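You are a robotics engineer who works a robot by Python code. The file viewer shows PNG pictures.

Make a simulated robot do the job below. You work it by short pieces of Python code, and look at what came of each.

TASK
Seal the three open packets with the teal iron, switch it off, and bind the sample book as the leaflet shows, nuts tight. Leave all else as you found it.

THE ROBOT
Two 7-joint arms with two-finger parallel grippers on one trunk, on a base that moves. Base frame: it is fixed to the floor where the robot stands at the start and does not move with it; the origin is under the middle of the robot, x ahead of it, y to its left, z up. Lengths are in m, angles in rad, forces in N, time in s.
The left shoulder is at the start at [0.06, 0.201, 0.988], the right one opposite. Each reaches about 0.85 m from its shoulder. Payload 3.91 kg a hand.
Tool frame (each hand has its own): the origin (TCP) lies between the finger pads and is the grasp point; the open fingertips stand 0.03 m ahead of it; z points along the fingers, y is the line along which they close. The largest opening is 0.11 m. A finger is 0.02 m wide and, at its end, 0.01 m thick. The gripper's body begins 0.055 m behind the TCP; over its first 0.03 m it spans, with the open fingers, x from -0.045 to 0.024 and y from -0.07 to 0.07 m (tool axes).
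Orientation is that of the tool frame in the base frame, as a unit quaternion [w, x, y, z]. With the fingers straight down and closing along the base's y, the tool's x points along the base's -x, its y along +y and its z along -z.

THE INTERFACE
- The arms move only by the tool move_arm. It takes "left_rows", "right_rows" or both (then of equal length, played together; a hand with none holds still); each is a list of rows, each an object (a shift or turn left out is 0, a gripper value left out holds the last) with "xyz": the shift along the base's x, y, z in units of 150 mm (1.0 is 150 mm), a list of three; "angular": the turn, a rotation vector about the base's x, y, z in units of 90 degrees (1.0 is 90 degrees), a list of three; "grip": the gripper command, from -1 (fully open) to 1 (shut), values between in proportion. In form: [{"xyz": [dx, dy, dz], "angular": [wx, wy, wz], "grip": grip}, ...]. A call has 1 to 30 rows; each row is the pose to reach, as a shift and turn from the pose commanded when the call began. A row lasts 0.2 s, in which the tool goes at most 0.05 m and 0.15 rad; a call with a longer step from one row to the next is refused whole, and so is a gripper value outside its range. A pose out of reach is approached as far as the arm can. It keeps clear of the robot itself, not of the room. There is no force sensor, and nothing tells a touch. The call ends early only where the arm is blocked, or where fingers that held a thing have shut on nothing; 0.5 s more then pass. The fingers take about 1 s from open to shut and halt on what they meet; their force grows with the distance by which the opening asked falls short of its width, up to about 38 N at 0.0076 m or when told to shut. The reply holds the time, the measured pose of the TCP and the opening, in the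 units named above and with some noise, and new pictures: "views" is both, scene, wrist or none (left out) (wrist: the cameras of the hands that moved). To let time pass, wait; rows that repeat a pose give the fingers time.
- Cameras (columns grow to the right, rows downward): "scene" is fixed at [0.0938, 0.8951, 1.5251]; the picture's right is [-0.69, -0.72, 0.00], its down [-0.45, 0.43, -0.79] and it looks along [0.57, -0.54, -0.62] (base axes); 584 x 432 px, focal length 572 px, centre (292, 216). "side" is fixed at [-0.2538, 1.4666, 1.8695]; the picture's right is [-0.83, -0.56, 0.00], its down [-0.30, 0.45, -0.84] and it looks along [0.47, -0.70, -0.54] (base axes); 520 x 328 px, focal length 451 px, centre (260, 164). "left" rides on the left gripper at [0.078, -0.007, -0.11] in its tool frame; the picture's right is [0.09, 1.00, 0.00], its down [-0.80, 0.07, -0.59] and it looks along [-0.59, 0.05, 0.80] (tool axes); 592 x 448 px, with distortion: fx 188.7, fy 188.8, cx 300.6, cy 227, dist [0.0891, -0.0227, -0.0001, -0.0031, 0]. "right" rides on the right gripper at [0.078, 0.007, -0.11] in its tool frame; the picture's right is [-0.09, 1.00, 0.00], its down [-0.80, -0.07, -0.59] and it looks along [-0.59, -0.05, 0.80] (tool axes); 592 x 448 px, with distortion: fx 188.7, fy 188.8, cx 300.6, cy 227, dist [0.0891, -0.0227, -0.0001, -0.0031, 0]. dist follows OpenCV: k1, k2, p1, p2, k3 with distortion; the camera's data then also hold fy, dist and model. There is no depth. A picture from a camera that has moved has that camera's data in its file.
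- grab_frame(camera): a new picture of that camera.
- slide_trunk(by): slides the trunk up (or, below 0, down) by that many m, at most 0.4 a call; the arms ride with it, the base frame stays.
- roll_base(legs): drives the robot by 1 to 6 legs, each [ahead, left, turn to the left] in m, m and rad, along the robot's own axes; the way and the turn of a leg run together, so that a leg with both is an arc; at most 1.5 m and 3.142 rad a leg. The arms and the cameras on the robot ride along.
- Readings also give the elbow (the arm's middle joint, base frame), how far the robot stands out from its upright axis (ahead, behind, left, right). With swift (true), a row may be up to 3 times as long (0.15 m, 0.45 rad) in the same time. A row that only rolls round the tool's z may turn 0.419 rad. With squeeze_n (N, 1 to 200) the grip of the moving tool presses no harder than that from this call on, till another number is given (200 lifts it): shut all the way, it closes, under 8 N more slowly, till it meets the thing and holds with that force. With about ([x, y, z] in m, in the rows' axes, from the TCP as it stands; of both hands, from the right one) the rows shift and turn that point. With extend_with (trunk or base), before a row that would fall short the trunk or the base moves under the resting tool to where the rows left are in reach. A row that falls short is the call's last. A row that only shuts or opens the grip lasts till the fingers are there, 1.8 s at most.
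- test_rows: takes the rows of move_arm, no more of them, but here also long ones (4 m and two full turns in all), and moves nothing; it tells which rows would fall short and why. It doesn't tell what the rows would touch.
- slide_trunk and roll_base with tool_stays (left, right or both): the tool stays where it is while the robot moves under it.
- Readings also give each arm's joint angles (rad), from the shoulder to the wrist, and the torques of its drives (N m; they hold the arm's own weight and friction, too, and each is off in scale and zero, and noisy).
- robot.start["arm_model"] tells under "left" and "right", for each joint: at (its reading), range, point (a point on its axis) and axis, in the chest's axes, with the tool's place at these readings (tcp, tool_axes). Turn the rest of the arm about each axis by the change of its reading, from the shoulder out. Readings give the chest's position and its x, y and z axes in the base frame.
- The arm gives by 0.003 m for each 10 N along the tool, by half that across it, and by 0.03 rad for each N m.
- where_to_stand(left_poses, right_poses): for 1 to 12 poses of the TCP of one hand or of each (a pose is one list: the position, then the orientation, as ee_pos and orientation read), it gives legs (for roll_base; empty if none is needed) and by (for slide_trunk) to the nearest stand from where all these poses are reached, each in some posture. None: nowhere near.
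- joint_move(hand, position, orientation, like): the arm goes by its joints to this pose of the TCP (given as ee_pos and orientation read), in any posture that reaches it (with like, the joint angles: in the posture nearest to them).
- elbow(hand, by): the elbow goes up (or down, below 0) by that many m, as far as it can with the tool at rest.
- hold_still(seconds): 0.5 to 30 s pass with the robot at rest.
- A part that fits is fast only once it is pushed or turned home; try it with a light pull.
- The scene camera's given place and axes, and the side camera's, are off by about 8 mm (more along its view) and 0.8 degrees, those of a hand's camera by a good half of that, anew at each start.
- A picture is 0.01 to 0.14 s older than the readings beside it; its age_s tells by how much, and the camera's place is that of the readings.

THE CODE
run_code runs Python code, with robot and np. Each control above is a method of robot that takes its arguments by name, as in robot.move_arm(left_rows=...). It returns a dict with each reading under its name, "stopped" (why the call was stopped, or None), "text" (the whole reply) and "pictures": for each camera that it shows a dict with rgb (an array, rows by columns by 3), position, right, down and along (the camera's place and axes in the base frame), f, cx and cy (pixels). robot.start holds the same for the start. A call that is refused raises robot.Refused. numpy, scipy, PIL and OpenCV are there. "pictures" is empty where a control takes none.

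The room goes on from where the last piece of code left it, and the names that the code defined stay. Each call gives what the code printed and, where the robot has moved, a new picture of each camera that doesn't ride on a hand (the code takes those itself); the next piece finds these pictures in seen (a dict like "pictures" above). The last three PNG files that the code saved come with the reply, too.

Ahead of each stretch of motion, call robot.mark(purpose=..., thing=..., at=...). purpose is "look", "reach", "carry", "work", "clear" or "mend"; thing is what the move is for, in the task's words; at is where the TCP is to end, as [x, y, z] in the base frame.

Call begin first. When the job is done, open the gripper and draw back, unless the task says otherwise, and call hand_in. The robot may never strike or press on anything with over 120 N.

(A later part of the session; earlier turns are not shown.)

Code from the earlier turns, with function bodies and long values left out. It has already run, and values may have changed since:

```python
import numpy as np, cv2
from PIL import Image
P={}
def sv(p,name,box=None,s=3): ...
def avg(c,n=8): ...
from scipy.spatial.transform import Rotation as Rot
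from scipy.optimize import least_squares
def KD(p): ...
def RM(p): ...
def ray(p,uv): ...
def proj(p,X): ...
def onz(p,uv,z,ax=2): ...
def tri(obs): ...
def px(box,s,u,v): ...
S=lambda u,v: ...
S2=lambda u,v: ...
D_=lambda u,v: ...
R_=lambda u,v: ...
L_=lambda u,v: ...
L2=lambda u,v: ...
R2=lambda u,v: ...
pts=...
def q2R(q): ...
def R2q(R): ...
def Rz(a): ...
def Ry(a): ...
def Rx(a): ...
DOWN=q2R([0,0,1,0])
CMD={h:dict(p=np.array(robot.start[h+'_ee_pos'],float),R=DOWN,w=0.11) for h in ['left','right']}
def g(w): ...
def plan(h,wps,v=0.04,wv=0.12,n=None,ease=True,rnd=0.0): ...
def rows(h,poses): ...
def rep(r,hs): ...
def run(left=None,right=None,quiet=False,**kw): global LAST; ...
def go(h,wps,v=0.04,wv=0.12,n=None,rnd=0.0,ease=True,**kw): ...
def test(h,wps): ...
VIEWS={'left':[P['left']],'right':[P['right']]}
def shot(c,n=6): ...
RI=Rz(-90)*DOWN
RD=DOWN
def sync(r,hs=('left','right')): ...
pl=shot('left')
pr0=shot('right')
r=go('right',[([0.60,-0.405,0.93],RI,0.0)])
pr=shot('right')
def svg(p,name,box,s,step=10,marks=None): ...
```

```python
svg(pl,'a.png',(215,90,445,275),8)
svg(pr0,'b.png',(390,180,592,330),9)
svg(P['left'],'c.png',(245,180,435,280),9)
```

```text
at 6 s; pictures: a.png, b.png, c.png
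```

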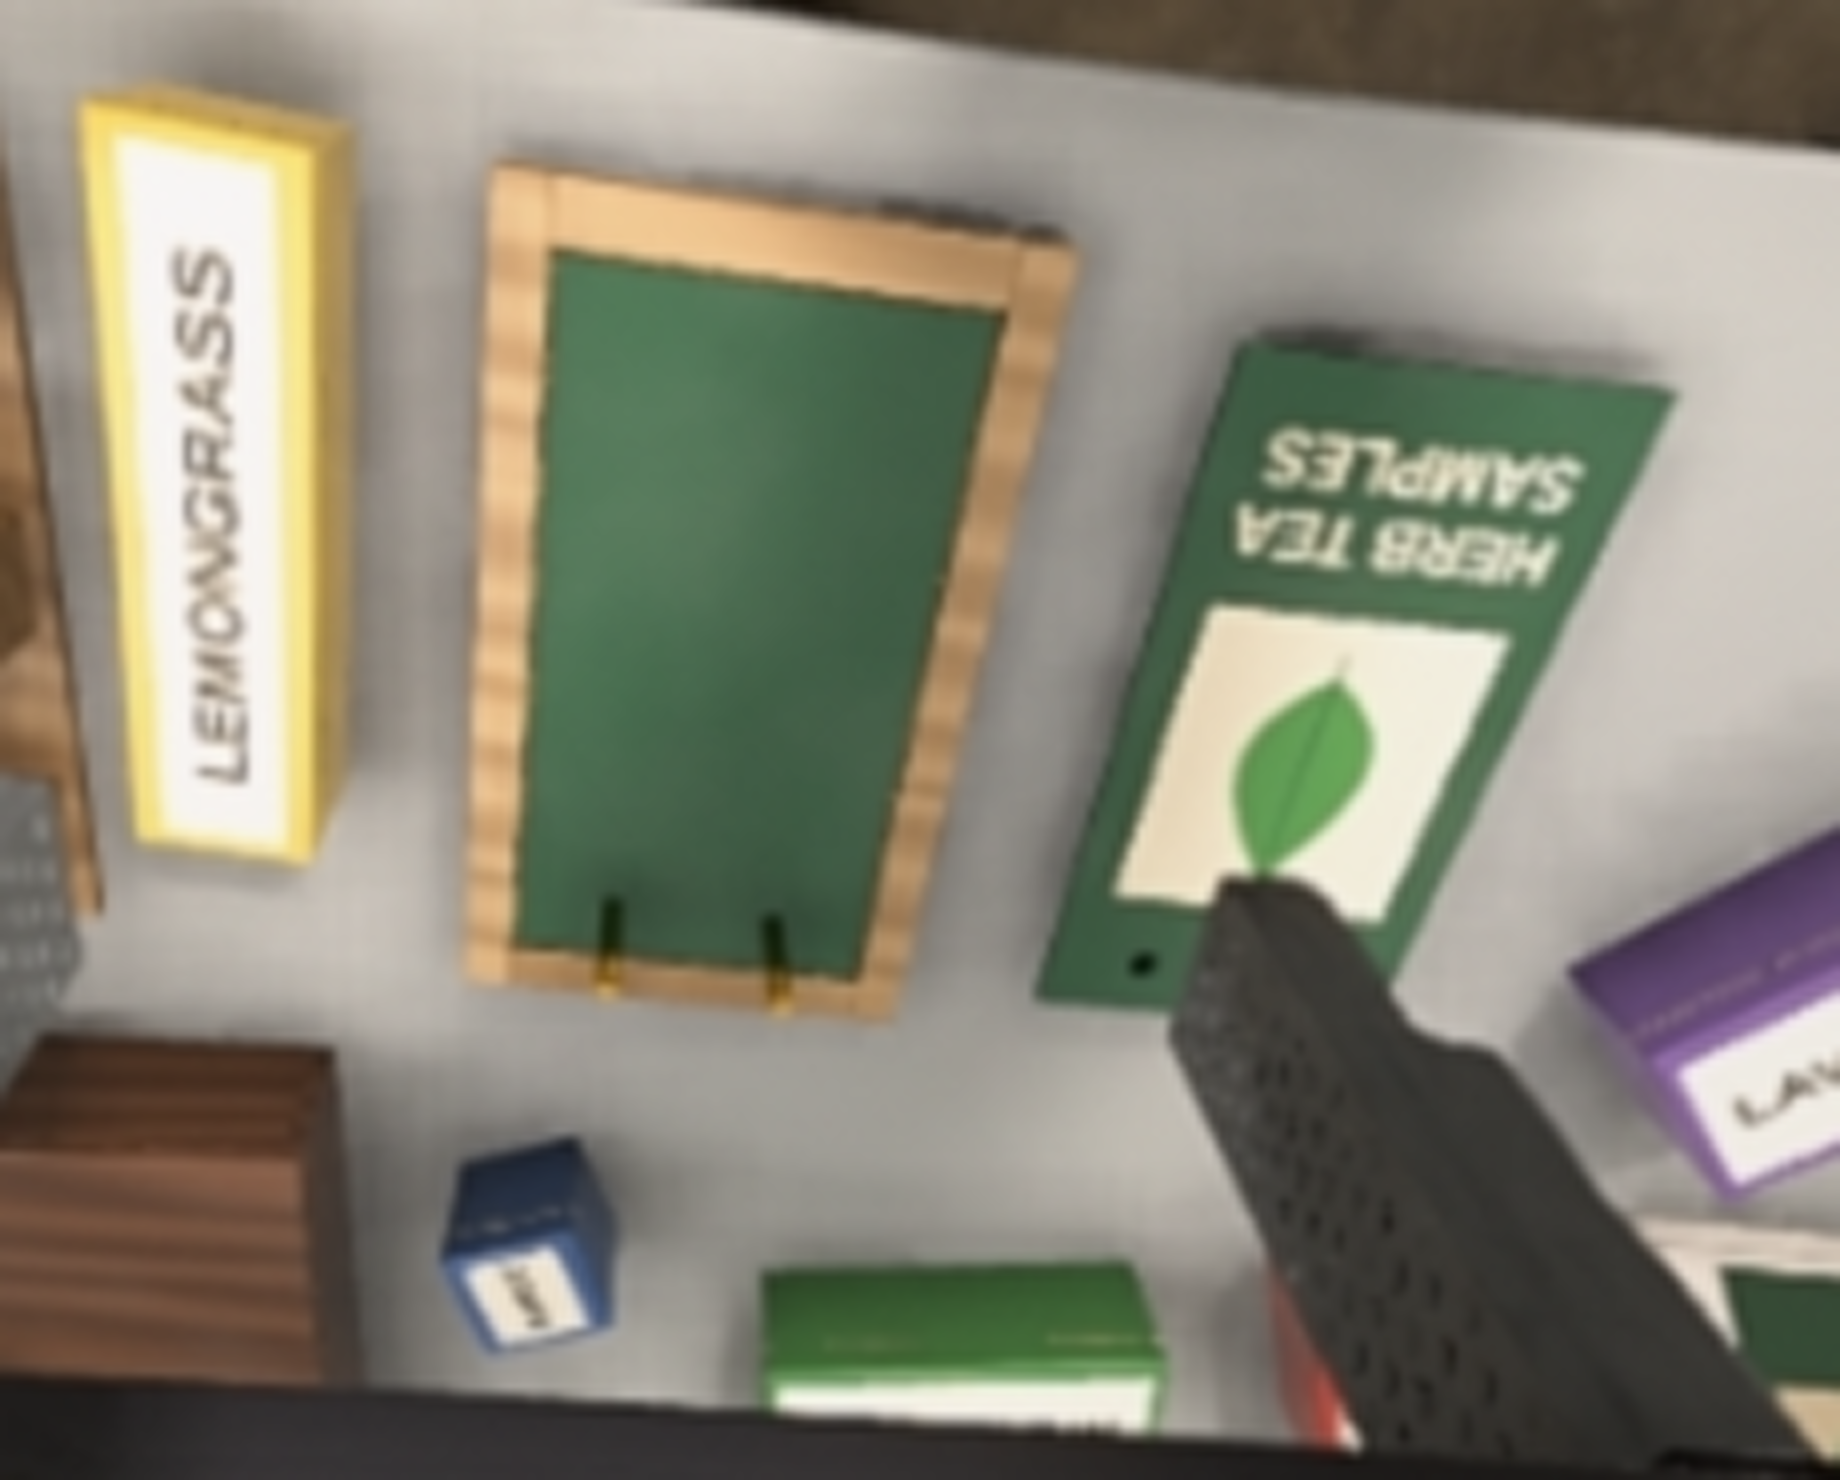

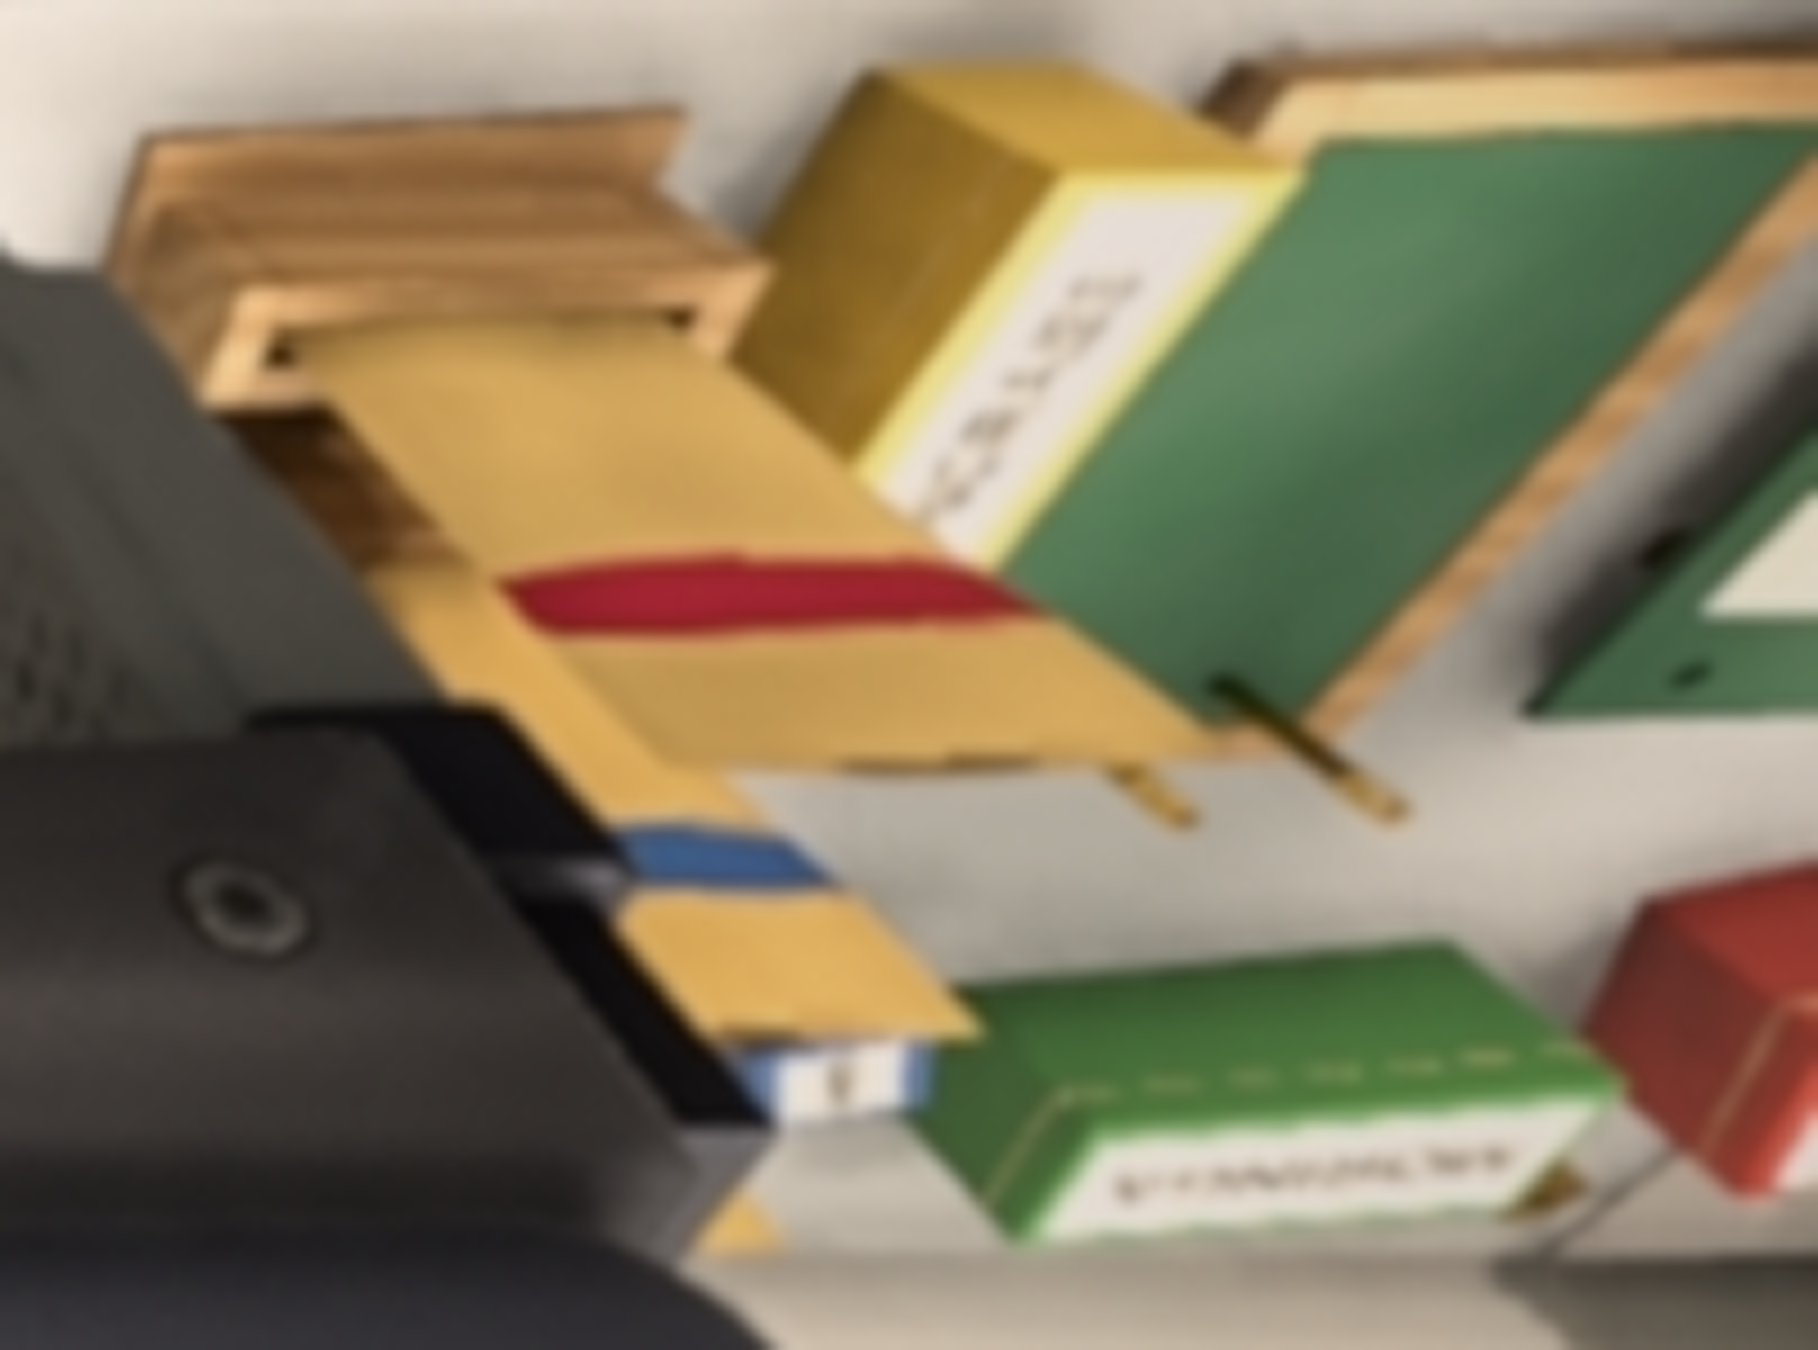

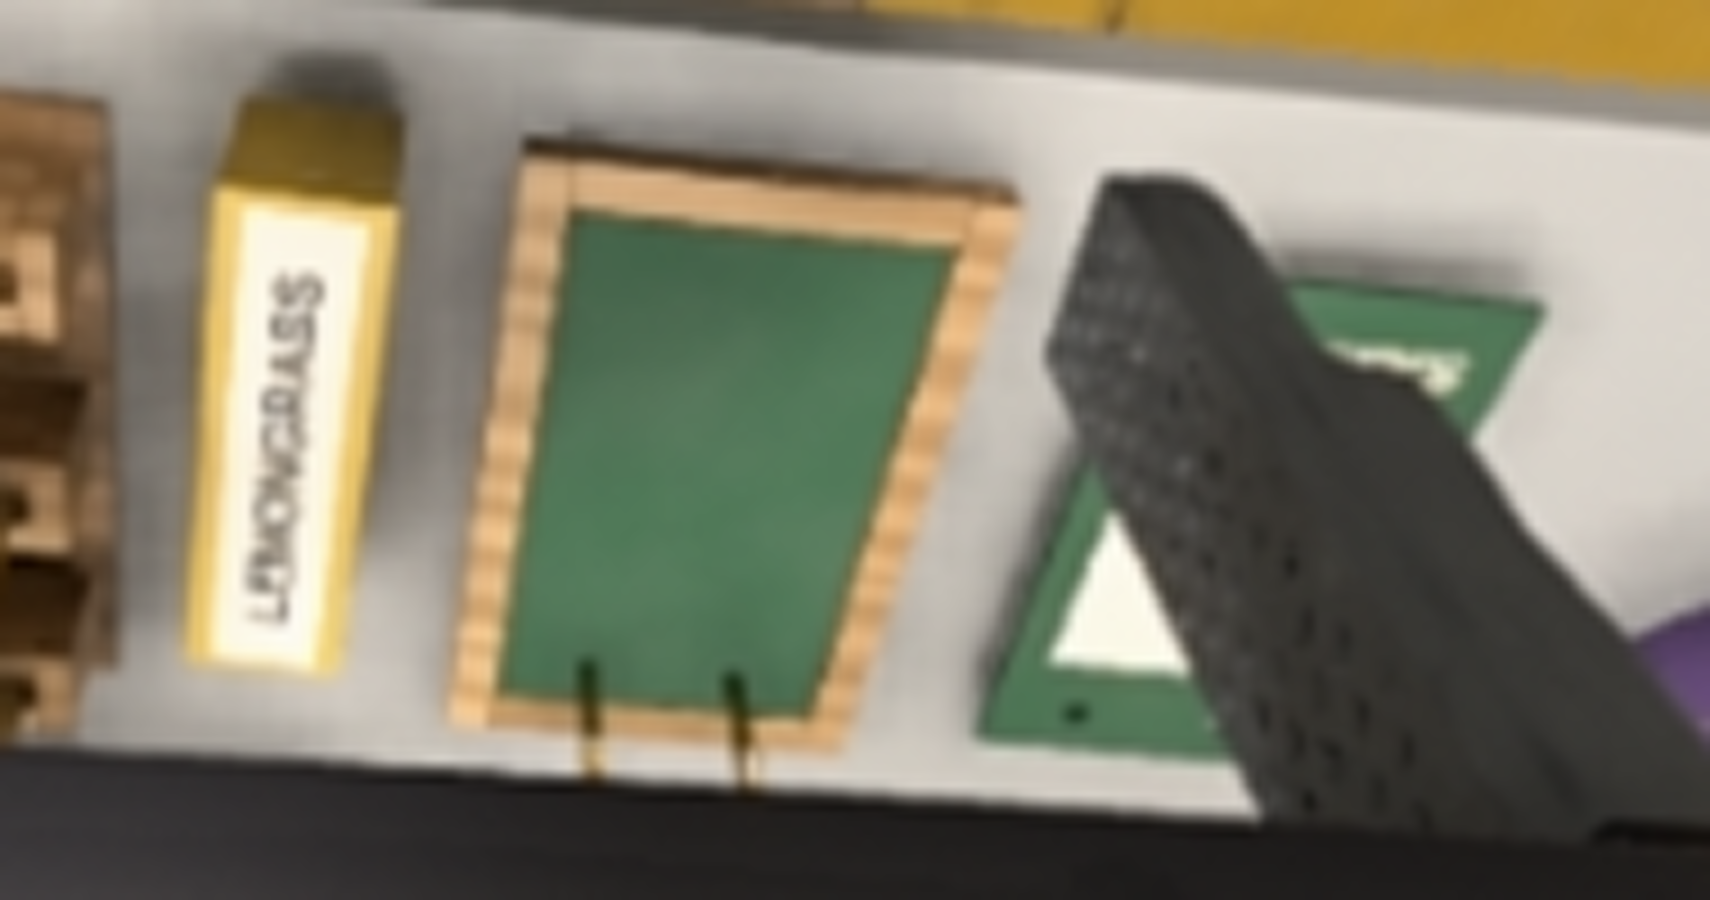

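```python
VIEWS['scene']=[P['scene']];VIEWS['side']=[P['side']]
OBS={}
def add(cam,i,box,s,d,sig=0.4):
    for k,uv in d.items(): OBS.setdefault(k,{})[(cam,i)]=(px(box,s,*uv[:2]),uv[2] if len(uv)>2 else sig)
add('scene',0,(235,90),8,dict(pRb=(1207,768),pLb=(1108,826),pRt=(1220,650),pLt=(1119,706),cFR=(888,908),cFL=(648,1050),cNR=(1338,1188),cNL=(1100,1350),hR=(863,966),hL=(753,1031),
 wFR=(955,974),wFL=(766,1088),wNR=(1163,1106),wNL=(975,1228),gFL=(1014,836),gFR=(1228,712),gNR=(1672,964),gNL=(1467,1106),bNL=(1467,1155),bNR=(1737,968),bFL=(945,840),
 boxNLt=(1222,470),boxNLb=(1208,616),lNL=(1830,797,1),lFL=(1463,602),lFR=(1520,568),mNL=(478,727),mNR=(714,556),mFR=(590,503),mFL=(349,665),nut1=(645,482)))
add('scene',0,(380,70),8,dict(tc=(1603,535),rTL=(828,505),rTR=(972,420),bTL=(626,420),bTR=(772,340),oTL=(442,340),oTR=(588,260),hinge=(1215,475),sw=(1138,491),rkNL=(762,1002,.7),rkNR=(958,872,.7),tfar=(478,78,1)))
add('side',0,(170,40),9,dict(pRb=(826,1052),pLb=(779,1092),pLt=(779,1025),tc=(1636,765),cFR=(668,1150),cFL=(556,1227),cNL=(822,1343),cNR=(932,1255),rTL=(1207,782),bTL=(1100,742),bTR=(1168,700),oTL=(1000,708),oTR=(1066,668),boxNLt=(813,897),boxNLb=(815,978),nut1=(487,937),gNL=(995,1202),gNR=(1090,1125),gFL=(735,1103)),0.7)
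add('right',0,(400,220),9,dict(pRb=(880,682),pLb=(1045,682),pRt=(1008,812),pLt=(1182,812),cFR=(1308,702),hR=(1438,675),hL=(1600,671),wFR=(1443,636),wNR=(1642,448),bNL=(1615,258),gNL=(1528,300),gNR=(1098,316),rTL=(995,920),rkNL=(582,270,.7),mNR=(955,1026),mFR=(902,1104)))
add('right',0,(0,0),2,dict(tc=(532,488),wc=(484,333)),0.7)
add('right',1,(390,180),9,dict(pLb=(1222,686),pRt=(1186,819),pLt=(1398,813),cFR=(1530,716),hR=(1690,675),wFR=(1698,616),gNR=(1318,150),rTL=(1235,745),rTR=(668,762,.7),bTL=(990,1036),rkNL=(688,112,.7),rkNR=(147,140,.7),sNL=(775,264),sNR=(245,290),sFR=(203,406),mNR=(1095,1138),mFR=(1030,1238),mNL=(1600,1102)))
add('right',1,(260,190),14,dict(hinge=(305,580),sw=(548,625),led=(688,600)))
add('right',1,(0,0),3,dict(tc=(658,562),wc=(478,146)),0.6)
add('right',2,(230,40),9,dict(hinge=(508,1136),sw=(532,846),led=(514,628)),0.3)
add('right',2,(0,0),3,dict(tc=(721,685),wc=(403,714),tfar=(1636,672,1)),0.6)
add('left',0,(30,160),7,dict(hinge=(295,297),sw=(442,340),led=(539,341),rTL=(1402,620,1)))
add('left',0,(245,180),9,dict(pRb=(587,668),pLb=(733,682),cFR=(977,738),cNL=(1546,308),hR=(1076,713),wFR=(1048,662),gNR=(571,211),gNL=(960,250),gFR=(497,696),gFL=(813,716),bNL=(1024,206),bNR=(525,158),bFL=(842,750),rkNL=(108,103,.7),lNL=(372,222),lNR=(243,208),lFL=(318,668),lFR=(212,660)))
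add('left',1,(215,90),8,dict(pRb=(613,905),pLb=(772,922),pRt=(606,990),pLt=(782,1008),cFR=(1036,997),cNR=(1240,343),cNL=(1677,393),hR=(1142,964),wFR=(1113,896),wFL=(1382,922),wNR=(1212,605),wNL=(1512,635),gNR=(553,249),gNL=(1007,314),gFR=(511,947),gFL=(859,979),bNL=(1078,246),bNR=(495,165),bFL=(895,1020),boxNLt=(303,1157),boxNLb=(334,1048),lNL=(275,162),lNR=(115,135),lFL=(283,848),lFR=(165,836),mNL=(1152,1380),mNR=(775,1386)))
add('left',1,(0,70),7,dict(rTL=(1050,482),rTR=(455,388,.8),bTL=(1185,892,.7),bTR=(690,833),oTR=(858,1139),led=(95,354),rkNL=(1494,222,.7),rkNR=(977,128,.7),sNR=(903,217),sNL=(1420,305)))
def nomcam(h):
    s=1 if h=='left' else -1
    ri=np.array([0.0872*s,0.9962,0]);al=np.array([-0.5916,0.0518*s,0.8046]);dn=np.cross(al,ri)
    p=dict(P[h]);p.update(position=np.array([0.078,-0.0068*s,-0.1103]),right=ri,down=dn,along=al);return p
TOBS={'left':dict(s1=(424,837),s2=(644,843),s3=(1114,866),s4=(1303,879)),'right':dict(s1=(463,883),s2=(639,870),s3=(1061,847),s4=(1250,842))}
def corr(p,x):
    q=dict(p);M=RM(p);u,_,vt=np.linalg.svd(M);M=u@vt
    q['position']=np.array(p['position'])+M.T@x[3:];M2=Rot.from_rotvec(x[:3]).as_matrix()@M
    q['right'],q['down'],q['along']=M2;return q
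def fproj(p,X):
    Xc=(np.atleast_2d(X)-p['position'])@RM(p).T;x=Xc[:,0]/Xc[:,2];y=Xc[:,1]/Xc[:,2]
    k1,k2,p1,p2,_=p.get('dist',np.zeros(5));r2=x*x+y*y;ra=1+k1*r2+k2*r2*r2
    return np.c_[p['f']*(x*ra+2*p1*x*y+p2*(r2+2*x*x))+p['cx'],p.get('fy',p['f'])*(y*ra+p1*(r2+2*y*y)+2*p2*x*y)+p['cy']]
CAL={c:np.zeros(6) for c in VIEWS};PT={};VN={}
def BA(verbose=True):
    global PT
    cams=list(VIEWS);names=[k for k in OBS if len(OBS[k])>1]
    vs=sorted({v for k in names for v in OBS[k]});hv=[v for v in vs if v[0] in('left','right')]
    X0=[PT[k] if k in PT else tri([(corr(VIEWS[c][i],CAL[c]),o[0]) for (c,i),o in OBS[k].items()])[0] for k in names]
    x0=np.r_[np.concatenate([CAL[c] for c in cams]),np.zeros(6*len(hv)),[0.024,0.055,0.029,-0.07],np.ravel(X0)]
    by={v:([j for j,k in enumerate(names) if v in OBS[k]]) for v in vs}
    uv={v:np.array([OBS[names[j]][v][0] for j in by[v]]) for v in vs};sg={v:np.array([OBS[names[j]][v][1] for j in by[v]])[:,None] for v in vs}
    def un(x):
        C={c:x[6*i:6*i+6] for i,c in enumerate(cams)};o=6*len(cams)
        N={v:x[o+6*i:o+6*i+6] for i,v in enumerate(hv)};o+=6*len(hv)
        return C,N,x[o:o+4],x[o+4:].reshape(-1,3)
    def f(x,det=False):
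        C,N,s,X=un(x);r=[];D={}
        for v in vs:
            p=corr(VIEWS[v[0]][v[1]],C[v[0]]+(N[v] if v in N else 0))
            e=fproj(p,X[by[v]])-uv[v];D[v]=e;r.append((e/sg[v]).ravel())
        for h in TOBS:
            p=corr(nomcam(h),C[h]);T=np.array([[s[0],-s[1],s[3]],[s[0],-s[2],s[3]],[s[0],s[2],s[3]],[s[0],s[1],s[3]]])
            e=fproj(p,T)-np.array([px((0,0),3,*TOBS[h][k]) for k in ['s1','s2','s3','s4']]);D[h]=e;r.append(e.ravel()/0.4)
        r.append([(s[0]-0.024)/0.001])
        for c in cams: r.append(C[c]/(np.r_[[.006]*3,[.003]*3] if c in TOBS else np.r_[[.012]*3,[.008]*3]))
        for v in hv: r.append(N[v]/np.r_[[.0012]*3,[.0005]*3])
        return D if det else np.concatenate(r)
    res=least_squares(f,x0,loss='soft_l1',f_scale=1.5,x_scale=0.001,max_nfev=40)
    C,N,s,X=un(res.x);CAL.update(C);VN.update(N);PT=dict(zip(names,X))
    sd=np.sqrt(np.diag(np.linalg.pinv(res.jac.T@res.jac)));Cs,_,_,Xs=un(sd)
    print('screws',s)
    for c in cams: print(c,C[c],'+-',Cs[c])
    D=f(res.x,True)
    print({v:round(float(np.sqrt((e**2).mean())),2) for v,e in D.items()})
    for v in vs:
        for j,e in zip(by[v],D[v]):
            if np.abs(e).max()>1.1: print('  out',v,names[j],e)
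    if verbose:
        for k,x,s_ in zip(names,X,Xs):
            if verbose is True or k in verbose: print(k,x,s_)
def V(c,i=-1):
    i=i%len(VIEWS[c]);return corr(VIEWS[c][i],CAL[c]+VN.get((c,i),0))
BA()
```

```text
screws [ 0.0242  0.0464  0.0254 -0.0688]
left [-0.0008 -0.0038 -0.0017  0.0037  0.0004  0.0029] +- [0.003  0.0024 0.0013 0.0002 0.0016 0.0021]
right [ 0.0041  0.0043  0.0051  0.0047 -0.0025 -0.0034] +- [0.0029 0.0016 0.0014 0.0003 0.0016 0.0022]
scene [-0.0026 -0.003  -0.005  -0.0048 -0.0034 -0.0055] +- [0.0032 0.0026 0.0022 0.0033 0.0036 0.0041]
side [ 0.0014 -0.0068 -0.0018 -0.0076 -0.0033  0.004 ] +- [0.0035 0.0034 0.005  0.0067 0.0065 0.0073]
{('left', 0): 0.21, ('left', 1): 0.18, ('right', 0): 0.36, ('right', 1): 0.19, ('right', 2): 0.34, ('scene', 0): 0.24, ('side', 0): 0.28, 'left': 0.15, 'right': 0.12}
  out ('right', 0) wc [-1.1651  0.8817]
pRb [0.691  0.0474 0.8199] [0.0012 0.001  0.003 ]
pLb [0.6923 0.0874 0.8201] [0.0012 0.001  0.0029]
pRt [0.6909 0.0475 0.8578] [0.0012 0.0009 0.0029]
pLt [0.6923 0.0878 0.8577] [0.0012 0.001  0.0029]
cFR [0.7072 0.1582 0.8204] [0.0013 0.0011 0.003 ]
cFL [0.7057 0.2498 0.8249] [0.0168 0.0183 0.0196]
cNR [0.5573 0.1626 0.8184] [0.0012 0.001  0.0029]
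cNL [0.5597 0.2498 0.8195] [0.0013 0.0012 0.0029]
hR [0.6947 0.1819 0.8212] [0.0013 0.0011 0.003 ]
hL [0.6956 0.2221 0.8214] [0.0015 0.0013 0.003 ]
wFR [0.6752 0.1689 0.8227] [0.0013 0.0011 0.003 ]
wFL [0.678  0.2364 0.8213] [0.0015 0.0013 0.003 ]
wNR [0.6057 0.1713 0.8209] [0.0012 0.0011 0.0029]
wNL [0.6078 0.2383 0.8201] [0.0014 0.0012 0.003 ]
gFL [0.7047 0.1113 0.8211] [0.0015 0.0011 0.0031]
gFR [0.7034 0.0233 0.8208] [0.0015 0.0011 0.0032]
gNR [0.5535 0.028  0.8183] [0.001  0.0008 0.0028]
gNL [0.5554 0.1155 0.8189] [0.0011 0.0009 0.0028]
bNL [0.5444 0.1276 0.8169] [0.0011 0.0009 0.0029]
bNR [0.5415 0.0167 0.8168] [0.001  0.0008 0.003 ]
bFL [0.7184 0.1231 0.8187] [0.0015 0.0011 0.0031]
boxNLt [ 0.7462 -0.023   0.8589] [0.0018 0.0013 0.0034]
boxNLb [ 0.7468 -0.0245  0.8099] [0.0017 0.0014 0.0034]
lNL [ 0.541  -0.0154  0.8522] [0.001  0.0008 0.0032]
lFL [ 0.6638 -0.0232  0.8541] [0.0014 0.001  0.0031]
lFR [ 0.6632 -0.0479  0.8542] [0.0014 0.001  0.0031]
mNL [0.8096 0.2082 0.8521] [0.0017 0.0013 0.0031]
mNR [0.8231 0.1035 0.8509] [0.0016 0.0012 0.0031]
mFR [0.8668 0.1087 0.8524] [0.0017 0.0013 0.0032]
nut1 [0.8945 0.057  0.8249] [0.0301 0.0323 0.0269]
tc [ 0.4998 -0.4949  0.803 ] [0.0009 0.001  0.003 ]
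rTL [ 0.5644 -0.0891  0.947 ] [0.0008 0.0007 0.0027]
rTR [ 0.5621 -0.1571  0.9471] [0.0008 0.0008 0.0027]
bTL [ 0.6247 -0.0904  0.9489] [0.0009 0.0008 0.0027]
bTR [ 0.6242 -0.1615  0.9457] [0.0017 0.0028 0.0036]
oTL [ 3.658  -5.1127 -1.9973] [21.0222 35.4709 20.8267]
oTR [ 0.6826 -0.1609  0.9485] [0.0022 0.0027 0.0036]
hinge [ 0.5869 -0.3961  0.827 ] [0.0006 0.0007 0.0029]
sw [ 0.5945 -0.3633  0.8311] [0.0006 0.0007 0.0029]
rkNL [ 0.5418 -0.075   0.8092] [0.001  0.0009 0.0028]
rkNR [ 0.5388 -0.1705  0.8092] [0.0009 0.001  0.0029]
tfar [ 0.9412 -0.5212  0.8047] [0.0056 0.0041 0.0049]
wc [ 0.3289 -0.5025  0.8006] [0.001  0.001  0.0031]
sNL [ 0.5531 -0.0787  0.8447] [0.0008 0.0008 0.0028]
sNR [ 0.5506 -0.1659  0.8452] [0.0007 0.0008 0.0028]
led [ 0.5948 -0.3439  0.8271] [0.0006 0.0007 0.0029]
lNR [ 0.5406 -0.041   0.8506] [0.0009 0.0008 0.0033]
at 6 s; pictures: none, as the robot has not moved
```

```python
tl=corr(nomcam('left'),CAL['left']);tr=corr(nomcam('right'),CAL['right'])
print(onz(tl,px((245,180),9,1102,178),0.055,1),onz(tl,px((245,180),9,1046,355),0.055,1))
print(onz(tl,px((0,70),7,1548,822),-0.055,1),onz(tl,px((0,70),7,1578,975),-0.055,1))
print(onz(tr,px((260,190),14,1492,22),0.055,1),onz(tr,px((260,190),14,1452,315),0.055,1))
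print(onz(tr,px((0,0),3,680,608),-0.055,1),onz(tr,px((0,0),3,699,668),-0.055,1))
print('closed',onz(tr,px((230,40),9,485,1420),0.03),onz(tr,px((230,40),9,690,1410),0.03))
a=svg(pr0,None,(190,180,260,250),12);b=svg(pr0,None,(345,175,415,245),12)
Image.fromarray(np.hstack([a,b])).save('a.png')
v1=V('right',1);v2=V('right',2)
print('plate start far',tri([(v1,px((260,190),14,948,552)),(v2,px((230,40),9,415,168))]))
print('plate start near',tri([(v1,px((260,190),14,950,480)),(v2,px((230,40),9,296,188))]))
print('plate end far',onz(v1,px((260,190),14,1355,522),0.826),'near',onz(v1,px((260,190),14,1365,428),0.826),'tip',onz(v1,px((260,190),14,1390,560),0.824),onz(v1,px((260,190),14,1402,380),0.824))
for uv in [(155,185),(190,222),(340,790),(440,1200),(608,1190),(575,630),(548,190),(562,130)]: print(uv,onz(v2,px((230,40),9,*uv),0.822))
```

```text
[0.0109 0.055  0.0231] [-0.0069  0.055   0.0222]
[ 0.0117 -0.055   0.0222] [-0.007  -0.055   0.0227]
[0.013  0.055  0.0211] [-0.0056  0.055   0.021 ]
[ 0.0109 -0.055   0.0236] [-0.0075 -0.055   0.0216]
closed [ 0.0086 -0.0098  0.03  ] [0.0081 0.0093 0.03  ]
plate start far (array([ 0.5904, -0.3088,  0.8249]), array([-0.3,  0. , -0. , -0.1]))
plate start near (array([ 0.579 , -0.3091,  0.8239]), array([-0.7,  0. , -0. , -0.2]))
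plate end far [ 0.5887 -0.2538  0.826 ] near [ 0.5733 -0.2539  0.826 ] tip [ 0.5972 -0.2479  0.824 ] [ 0.5675 -0.2493  0.824 ]
(155, 185) [ 0.5655 -0.308   0.822 ]
(190, 222) [ 0.5681 -0.3107  0.822 ]
(340, 790) [ 0.5726 -0.3578  0.822 ]
(440, 1200) [ 0.5762 -0.4054  0.822 ]
(608, 1190) [ 0.5985 -0.4058  0.822 ]
(575, 630) [ 0.601 -0.345  0.822]
(548, 190) [ 0.6024 -0.311   0.822 ]
(562, 130) [ 0.6042 -0.3072  0.822 ]
at 6 s; pictures: a.png
```

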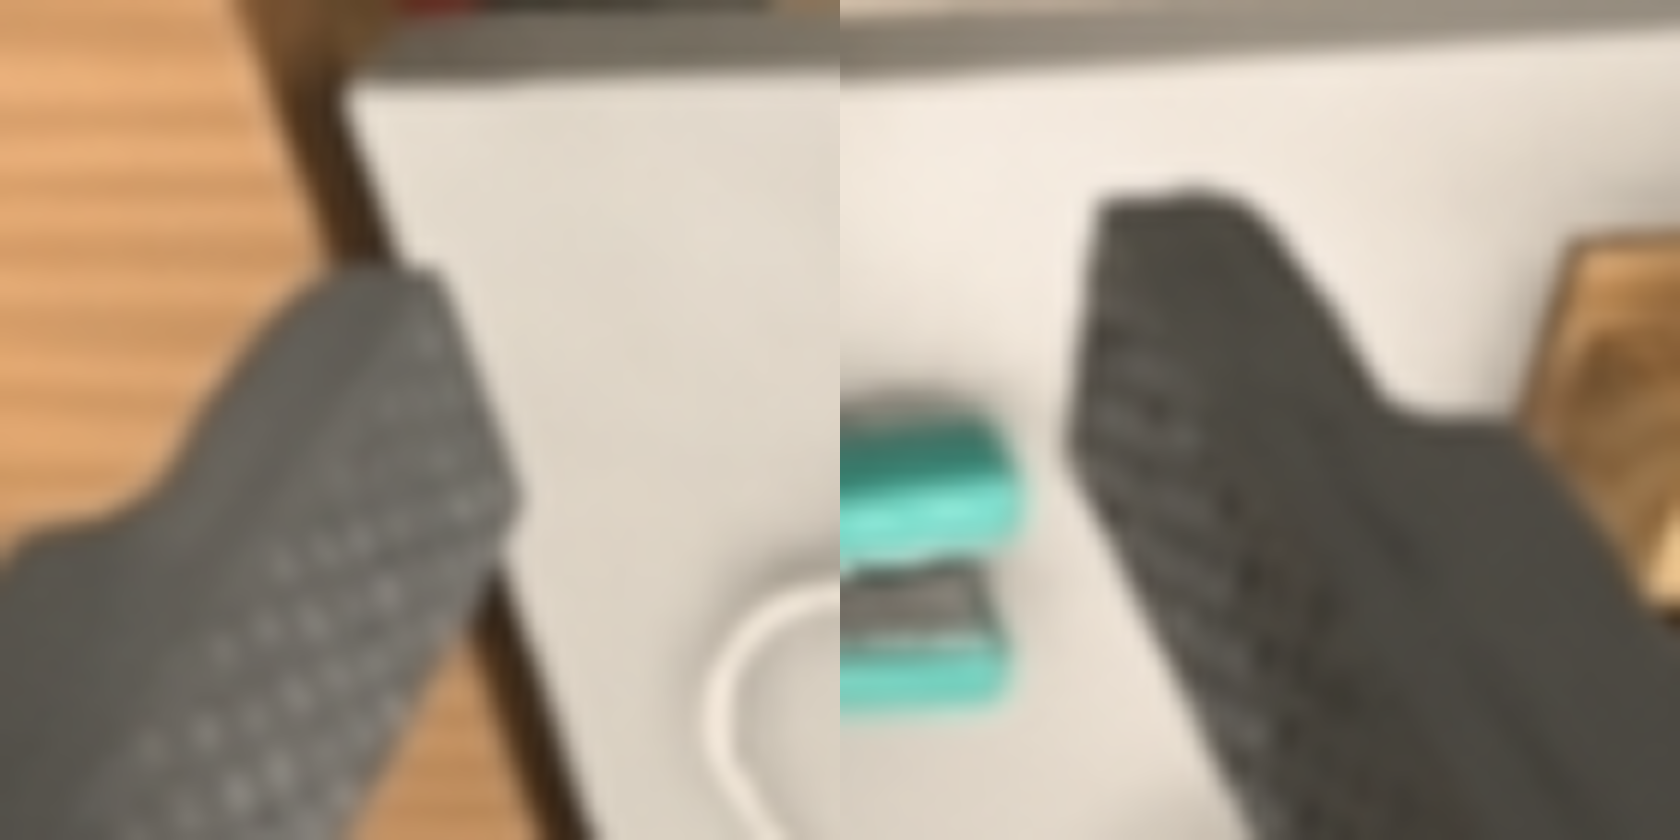

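```python
del OBS['oTL']
FT={'left':[px((245,180),9,1102,178),px((245,180),9,1046,355),px((0,70),7,1548,822),px((0,70),7,1578,975)],
    'right':[px((345,175),12,1098-840,200),px((345,175),12,1066-840,458),px((190,180),12,438,268),px((190,180),12,523,508)]}
LEVEL=[['gFL','gFR','gNL','gNR'],['wFL','wFR','wNL','wNR','hR','hL'],['pRb','pLb'],['pRt','pLt'],['tc','boxNLb'],['bNL','bNR','bFL'],['lNL','lNR','lFL','lFR'],['rkNL','rkNR'],['mNL','mNR','mFR']]
def BA(verbose=True):
    global PT
    cams=list(VIEWS);names=[k for k in OBS if len(OBS[k])>1]
    vs=sorted({v for k in names for v in OBS[k]});hv=[v for v in vs if v[0] in('left','right')]
    X0=[PT[k] if k in PT else tri([(corr(VIEWS[c][i],CAL[c]),o[0]) for (c,i),o in OBS[k].items()])[0] for k in names]
    x0=np.r_[np.concatenate([CAL[c] for c in cams]),np.zeros(6*len(hv)),[0.024,0.046,0.025,-0.066,0.0095,0.055,0.027],np.ravel(X0)]
    by={v:([j for j,k in enumerate(names) if v in OBS[k]]) for v in vs}
    uv={v:np.array([OBS[names[j]][v][0] for j in by[v]]) for v in vs};sg={v:np.array([OBS[names[j]][v][1] for j in by[v]])[:,None] for v in vs}
    lv=[[names.index(k) for k in L if k in names] for L in LEVEL]
    def un(x):
        C={c:x[6*i:6*i+6] for i,c in enumerate(cams)};o=6*len(cams)
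        N={v:x[o+6*i:o+6*i+6] for i,v in enumerate(hv)};o+=6*len(hv)
        return C,N,x[o:o+7],x[o+7:].reshape(-1,3)
    def f(x,det=False):
        C,N,s,X=un(x);r=[];D={}
        for v in vs:
            p=corr(VIEWS[v[0]][v[1]],C[v[0]]+(N[v] if v in N else 0))
            e=fproj(p,X[by[v]])-uv[v];D[v]=e;r.append((e/sg[v]).ravel())
        for h in TOBS:
            p=corr(nomcam(h),C[h]);T=np.array([[s[0],-s[1],s[3]],[s[0],-s[2],s[3]],[s[0],s[2],s[3]],[s[0],s[1],s[3]],[s[4],s[5],s[6]],[-s[4],s[5],s[6]],[s[4],-s[5],s[6]],[-s[4],-s[5],s[6]]])
            e=fproj(p,T)-np.array([px((0,0),3,*TOBS[h][k]) for k in ['s1','s2','s3','s4']]+FT[h]);D[h]=e;r.append(e.ravel()/0.5)
        r.append([(s[5]-0.055)/0.0005,(s[6]-0.027)/0.002])
        for L in lv: r.append((X[L,2]-X[L,2].mean())/0.0003)
        for c in cams: r.append(C[c]/(np.r_[[.007]*3,[.004]*3] if c in TOBS else np.r_[[.012]*3,[.008]*3]))
        for v in hv: r.append(N[v]/np.r_[[.0015]*3,[.0006]*3])
        return D if det else np.concatenate(r)
    res=least_squares(f,x0,loss='soft_l1',f_scale=1.5,x_scale=0.001,max_nfev=30)
    C,N,s,X=un(res.x);CAL.update(C);VN.update(N);PT=dict(zip(names,X))
    sd=np.sqrt(np.diag(np.linalg.pinv(res.jac.T@res.jac)));Cs,_,_,Xs=un(sd)
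    print('screws,tips',s)
    for c in cams: print(c,C[c],'+-',Cs[c])
    D=f(res.x,True)
    print({v:round(float(np.sqrt((e**2).mean())),2) for v,e in D.items()})
    for v in vs:
        for j,e in zip(by[v],D[v]):
            if np.abs(e).max()>1.1: print('  out',v,names[j],e)
    if verbose:
        for k,x,s_ in zip(names,X,Xs):
            if verbose is True or k in verbose: print(k,x,s_)
BA(['sw','led','hinge','tc','boxNLb','pRb','pLb','pRt','pLt','rTL','rTR','bTL','bTR','oTR'])
sw=PT['sw']
robot.mark(purpose='reach',thing='teal iron switch',at=[sw[0]+0.003,sw[1],sw[2]+0.045])
r=go('right',[([sw[0]+0.003,sw[1],sw[2]+0.045],RI)],v=0.03)
pr=shot('right');sv(pr,'a.png',s=3);svg(pr,'b.png',(220,40,360,240),8)
```

```text
screws,tips [ 0.0236  0.0452  0.0248 -0.0675  0.0095  0.0557  0.0265]
left [-0.0069 -0.0032 -0.0019  0.0037  0.0008  0.0058] +- [0.0028 0.0018 0.0014 0.0002 0.0011 0.0017]
right [-0.0022  0.0056  0.0051  0.0047 -0.0019 -0.0004] +- [0.0027 0.0019 0.0014 0.0004 0.0011 0.0017]
scene [ 0.0037 -0.0065 -0.0003 -0.0103 -0.0065 -0.0072] +- [0.003  0.0025 0.0019 0.0032 0.0037 0.0041]
side [ 0.0014 -0.0045  0.0014 -0.0037  0.0002  0.0019] +- [0.0036 0.0037 0.0051 0.0072 0.007  0.007 ]
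{('left', 0): 0.23, ('left', 1): 0.2, ('right', 0): 0.4, ('right', 1): 0.21, ('right', 2): 0.17, ('scene', 0): 0.27, ('side', 0): 0.31, 'left': 0.23, 'right': 0.21}
  out ('right', 0) wc [-1.2442  0.7255]
pRb [0.6918 0.047  0.8151] [0.0012 0.0009 0.0022]
pLb [0.6932 0.0872 0.8151] [0.0012 0.0009 0.0022]
pRt [0.6921 0.0473 0.853 ] [0.0011 0.0009 0.0022]
pLt [0.6935 0.0876 0.8529] [0.0012 0.0009 0.0022]
boxNLb [ 0.7497 -0.0267  0.8017] [0.0016 0.0013 0.0023]
tc [ 0.4994 -0.4946  0.8016] [0.0009 0.001  0.0023]
rTL [ 0.5655 -0.09    0.9436] [0.0007 0.0006 0.002 ]
rTR [ 0.5631 -0.1581  0.944 ] [0.0008 0.0008 0.002 ]
bTL [ 0.626  -0.0911  0.9451] [0.0009 0.0007 0.002 ]
bTR [ 0.6257 -0.1631  0.9417] [0.0017 0.0028 0.0032]
oTR [ 0.685  -0.1632  0.9435] [0.0022 0.0027 0.0031]
hinge [ 0.5866 -0.3967  0.8242] [0.0007 0.0007 0.0022]
sw [ 0.5942 -0.364   0.8282] [0.0007 0.0006 0.0021]
led [ 0.5946 -0.3445  0.8245] [0.0006 0.0006 0.0021]
t 7.2 stopped None
right cmd [ 0.5972 -0.364   0.8732] meas [ 0.5957 -0.3635  0.8748] rot err [-0.0028  0.0057  0.0028] w 0.0
   q [ 0.239  0.478 -0.227  1.573 -0.264  0.97   1.276] tau [ -4.54 -12.18   1.63  -5.52   0.12   0.08   0.02]
right view 3 [ 0.6035 -0.2867  0.9837]
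at 7 s; pictures: scene, side, a.png, b.png
```

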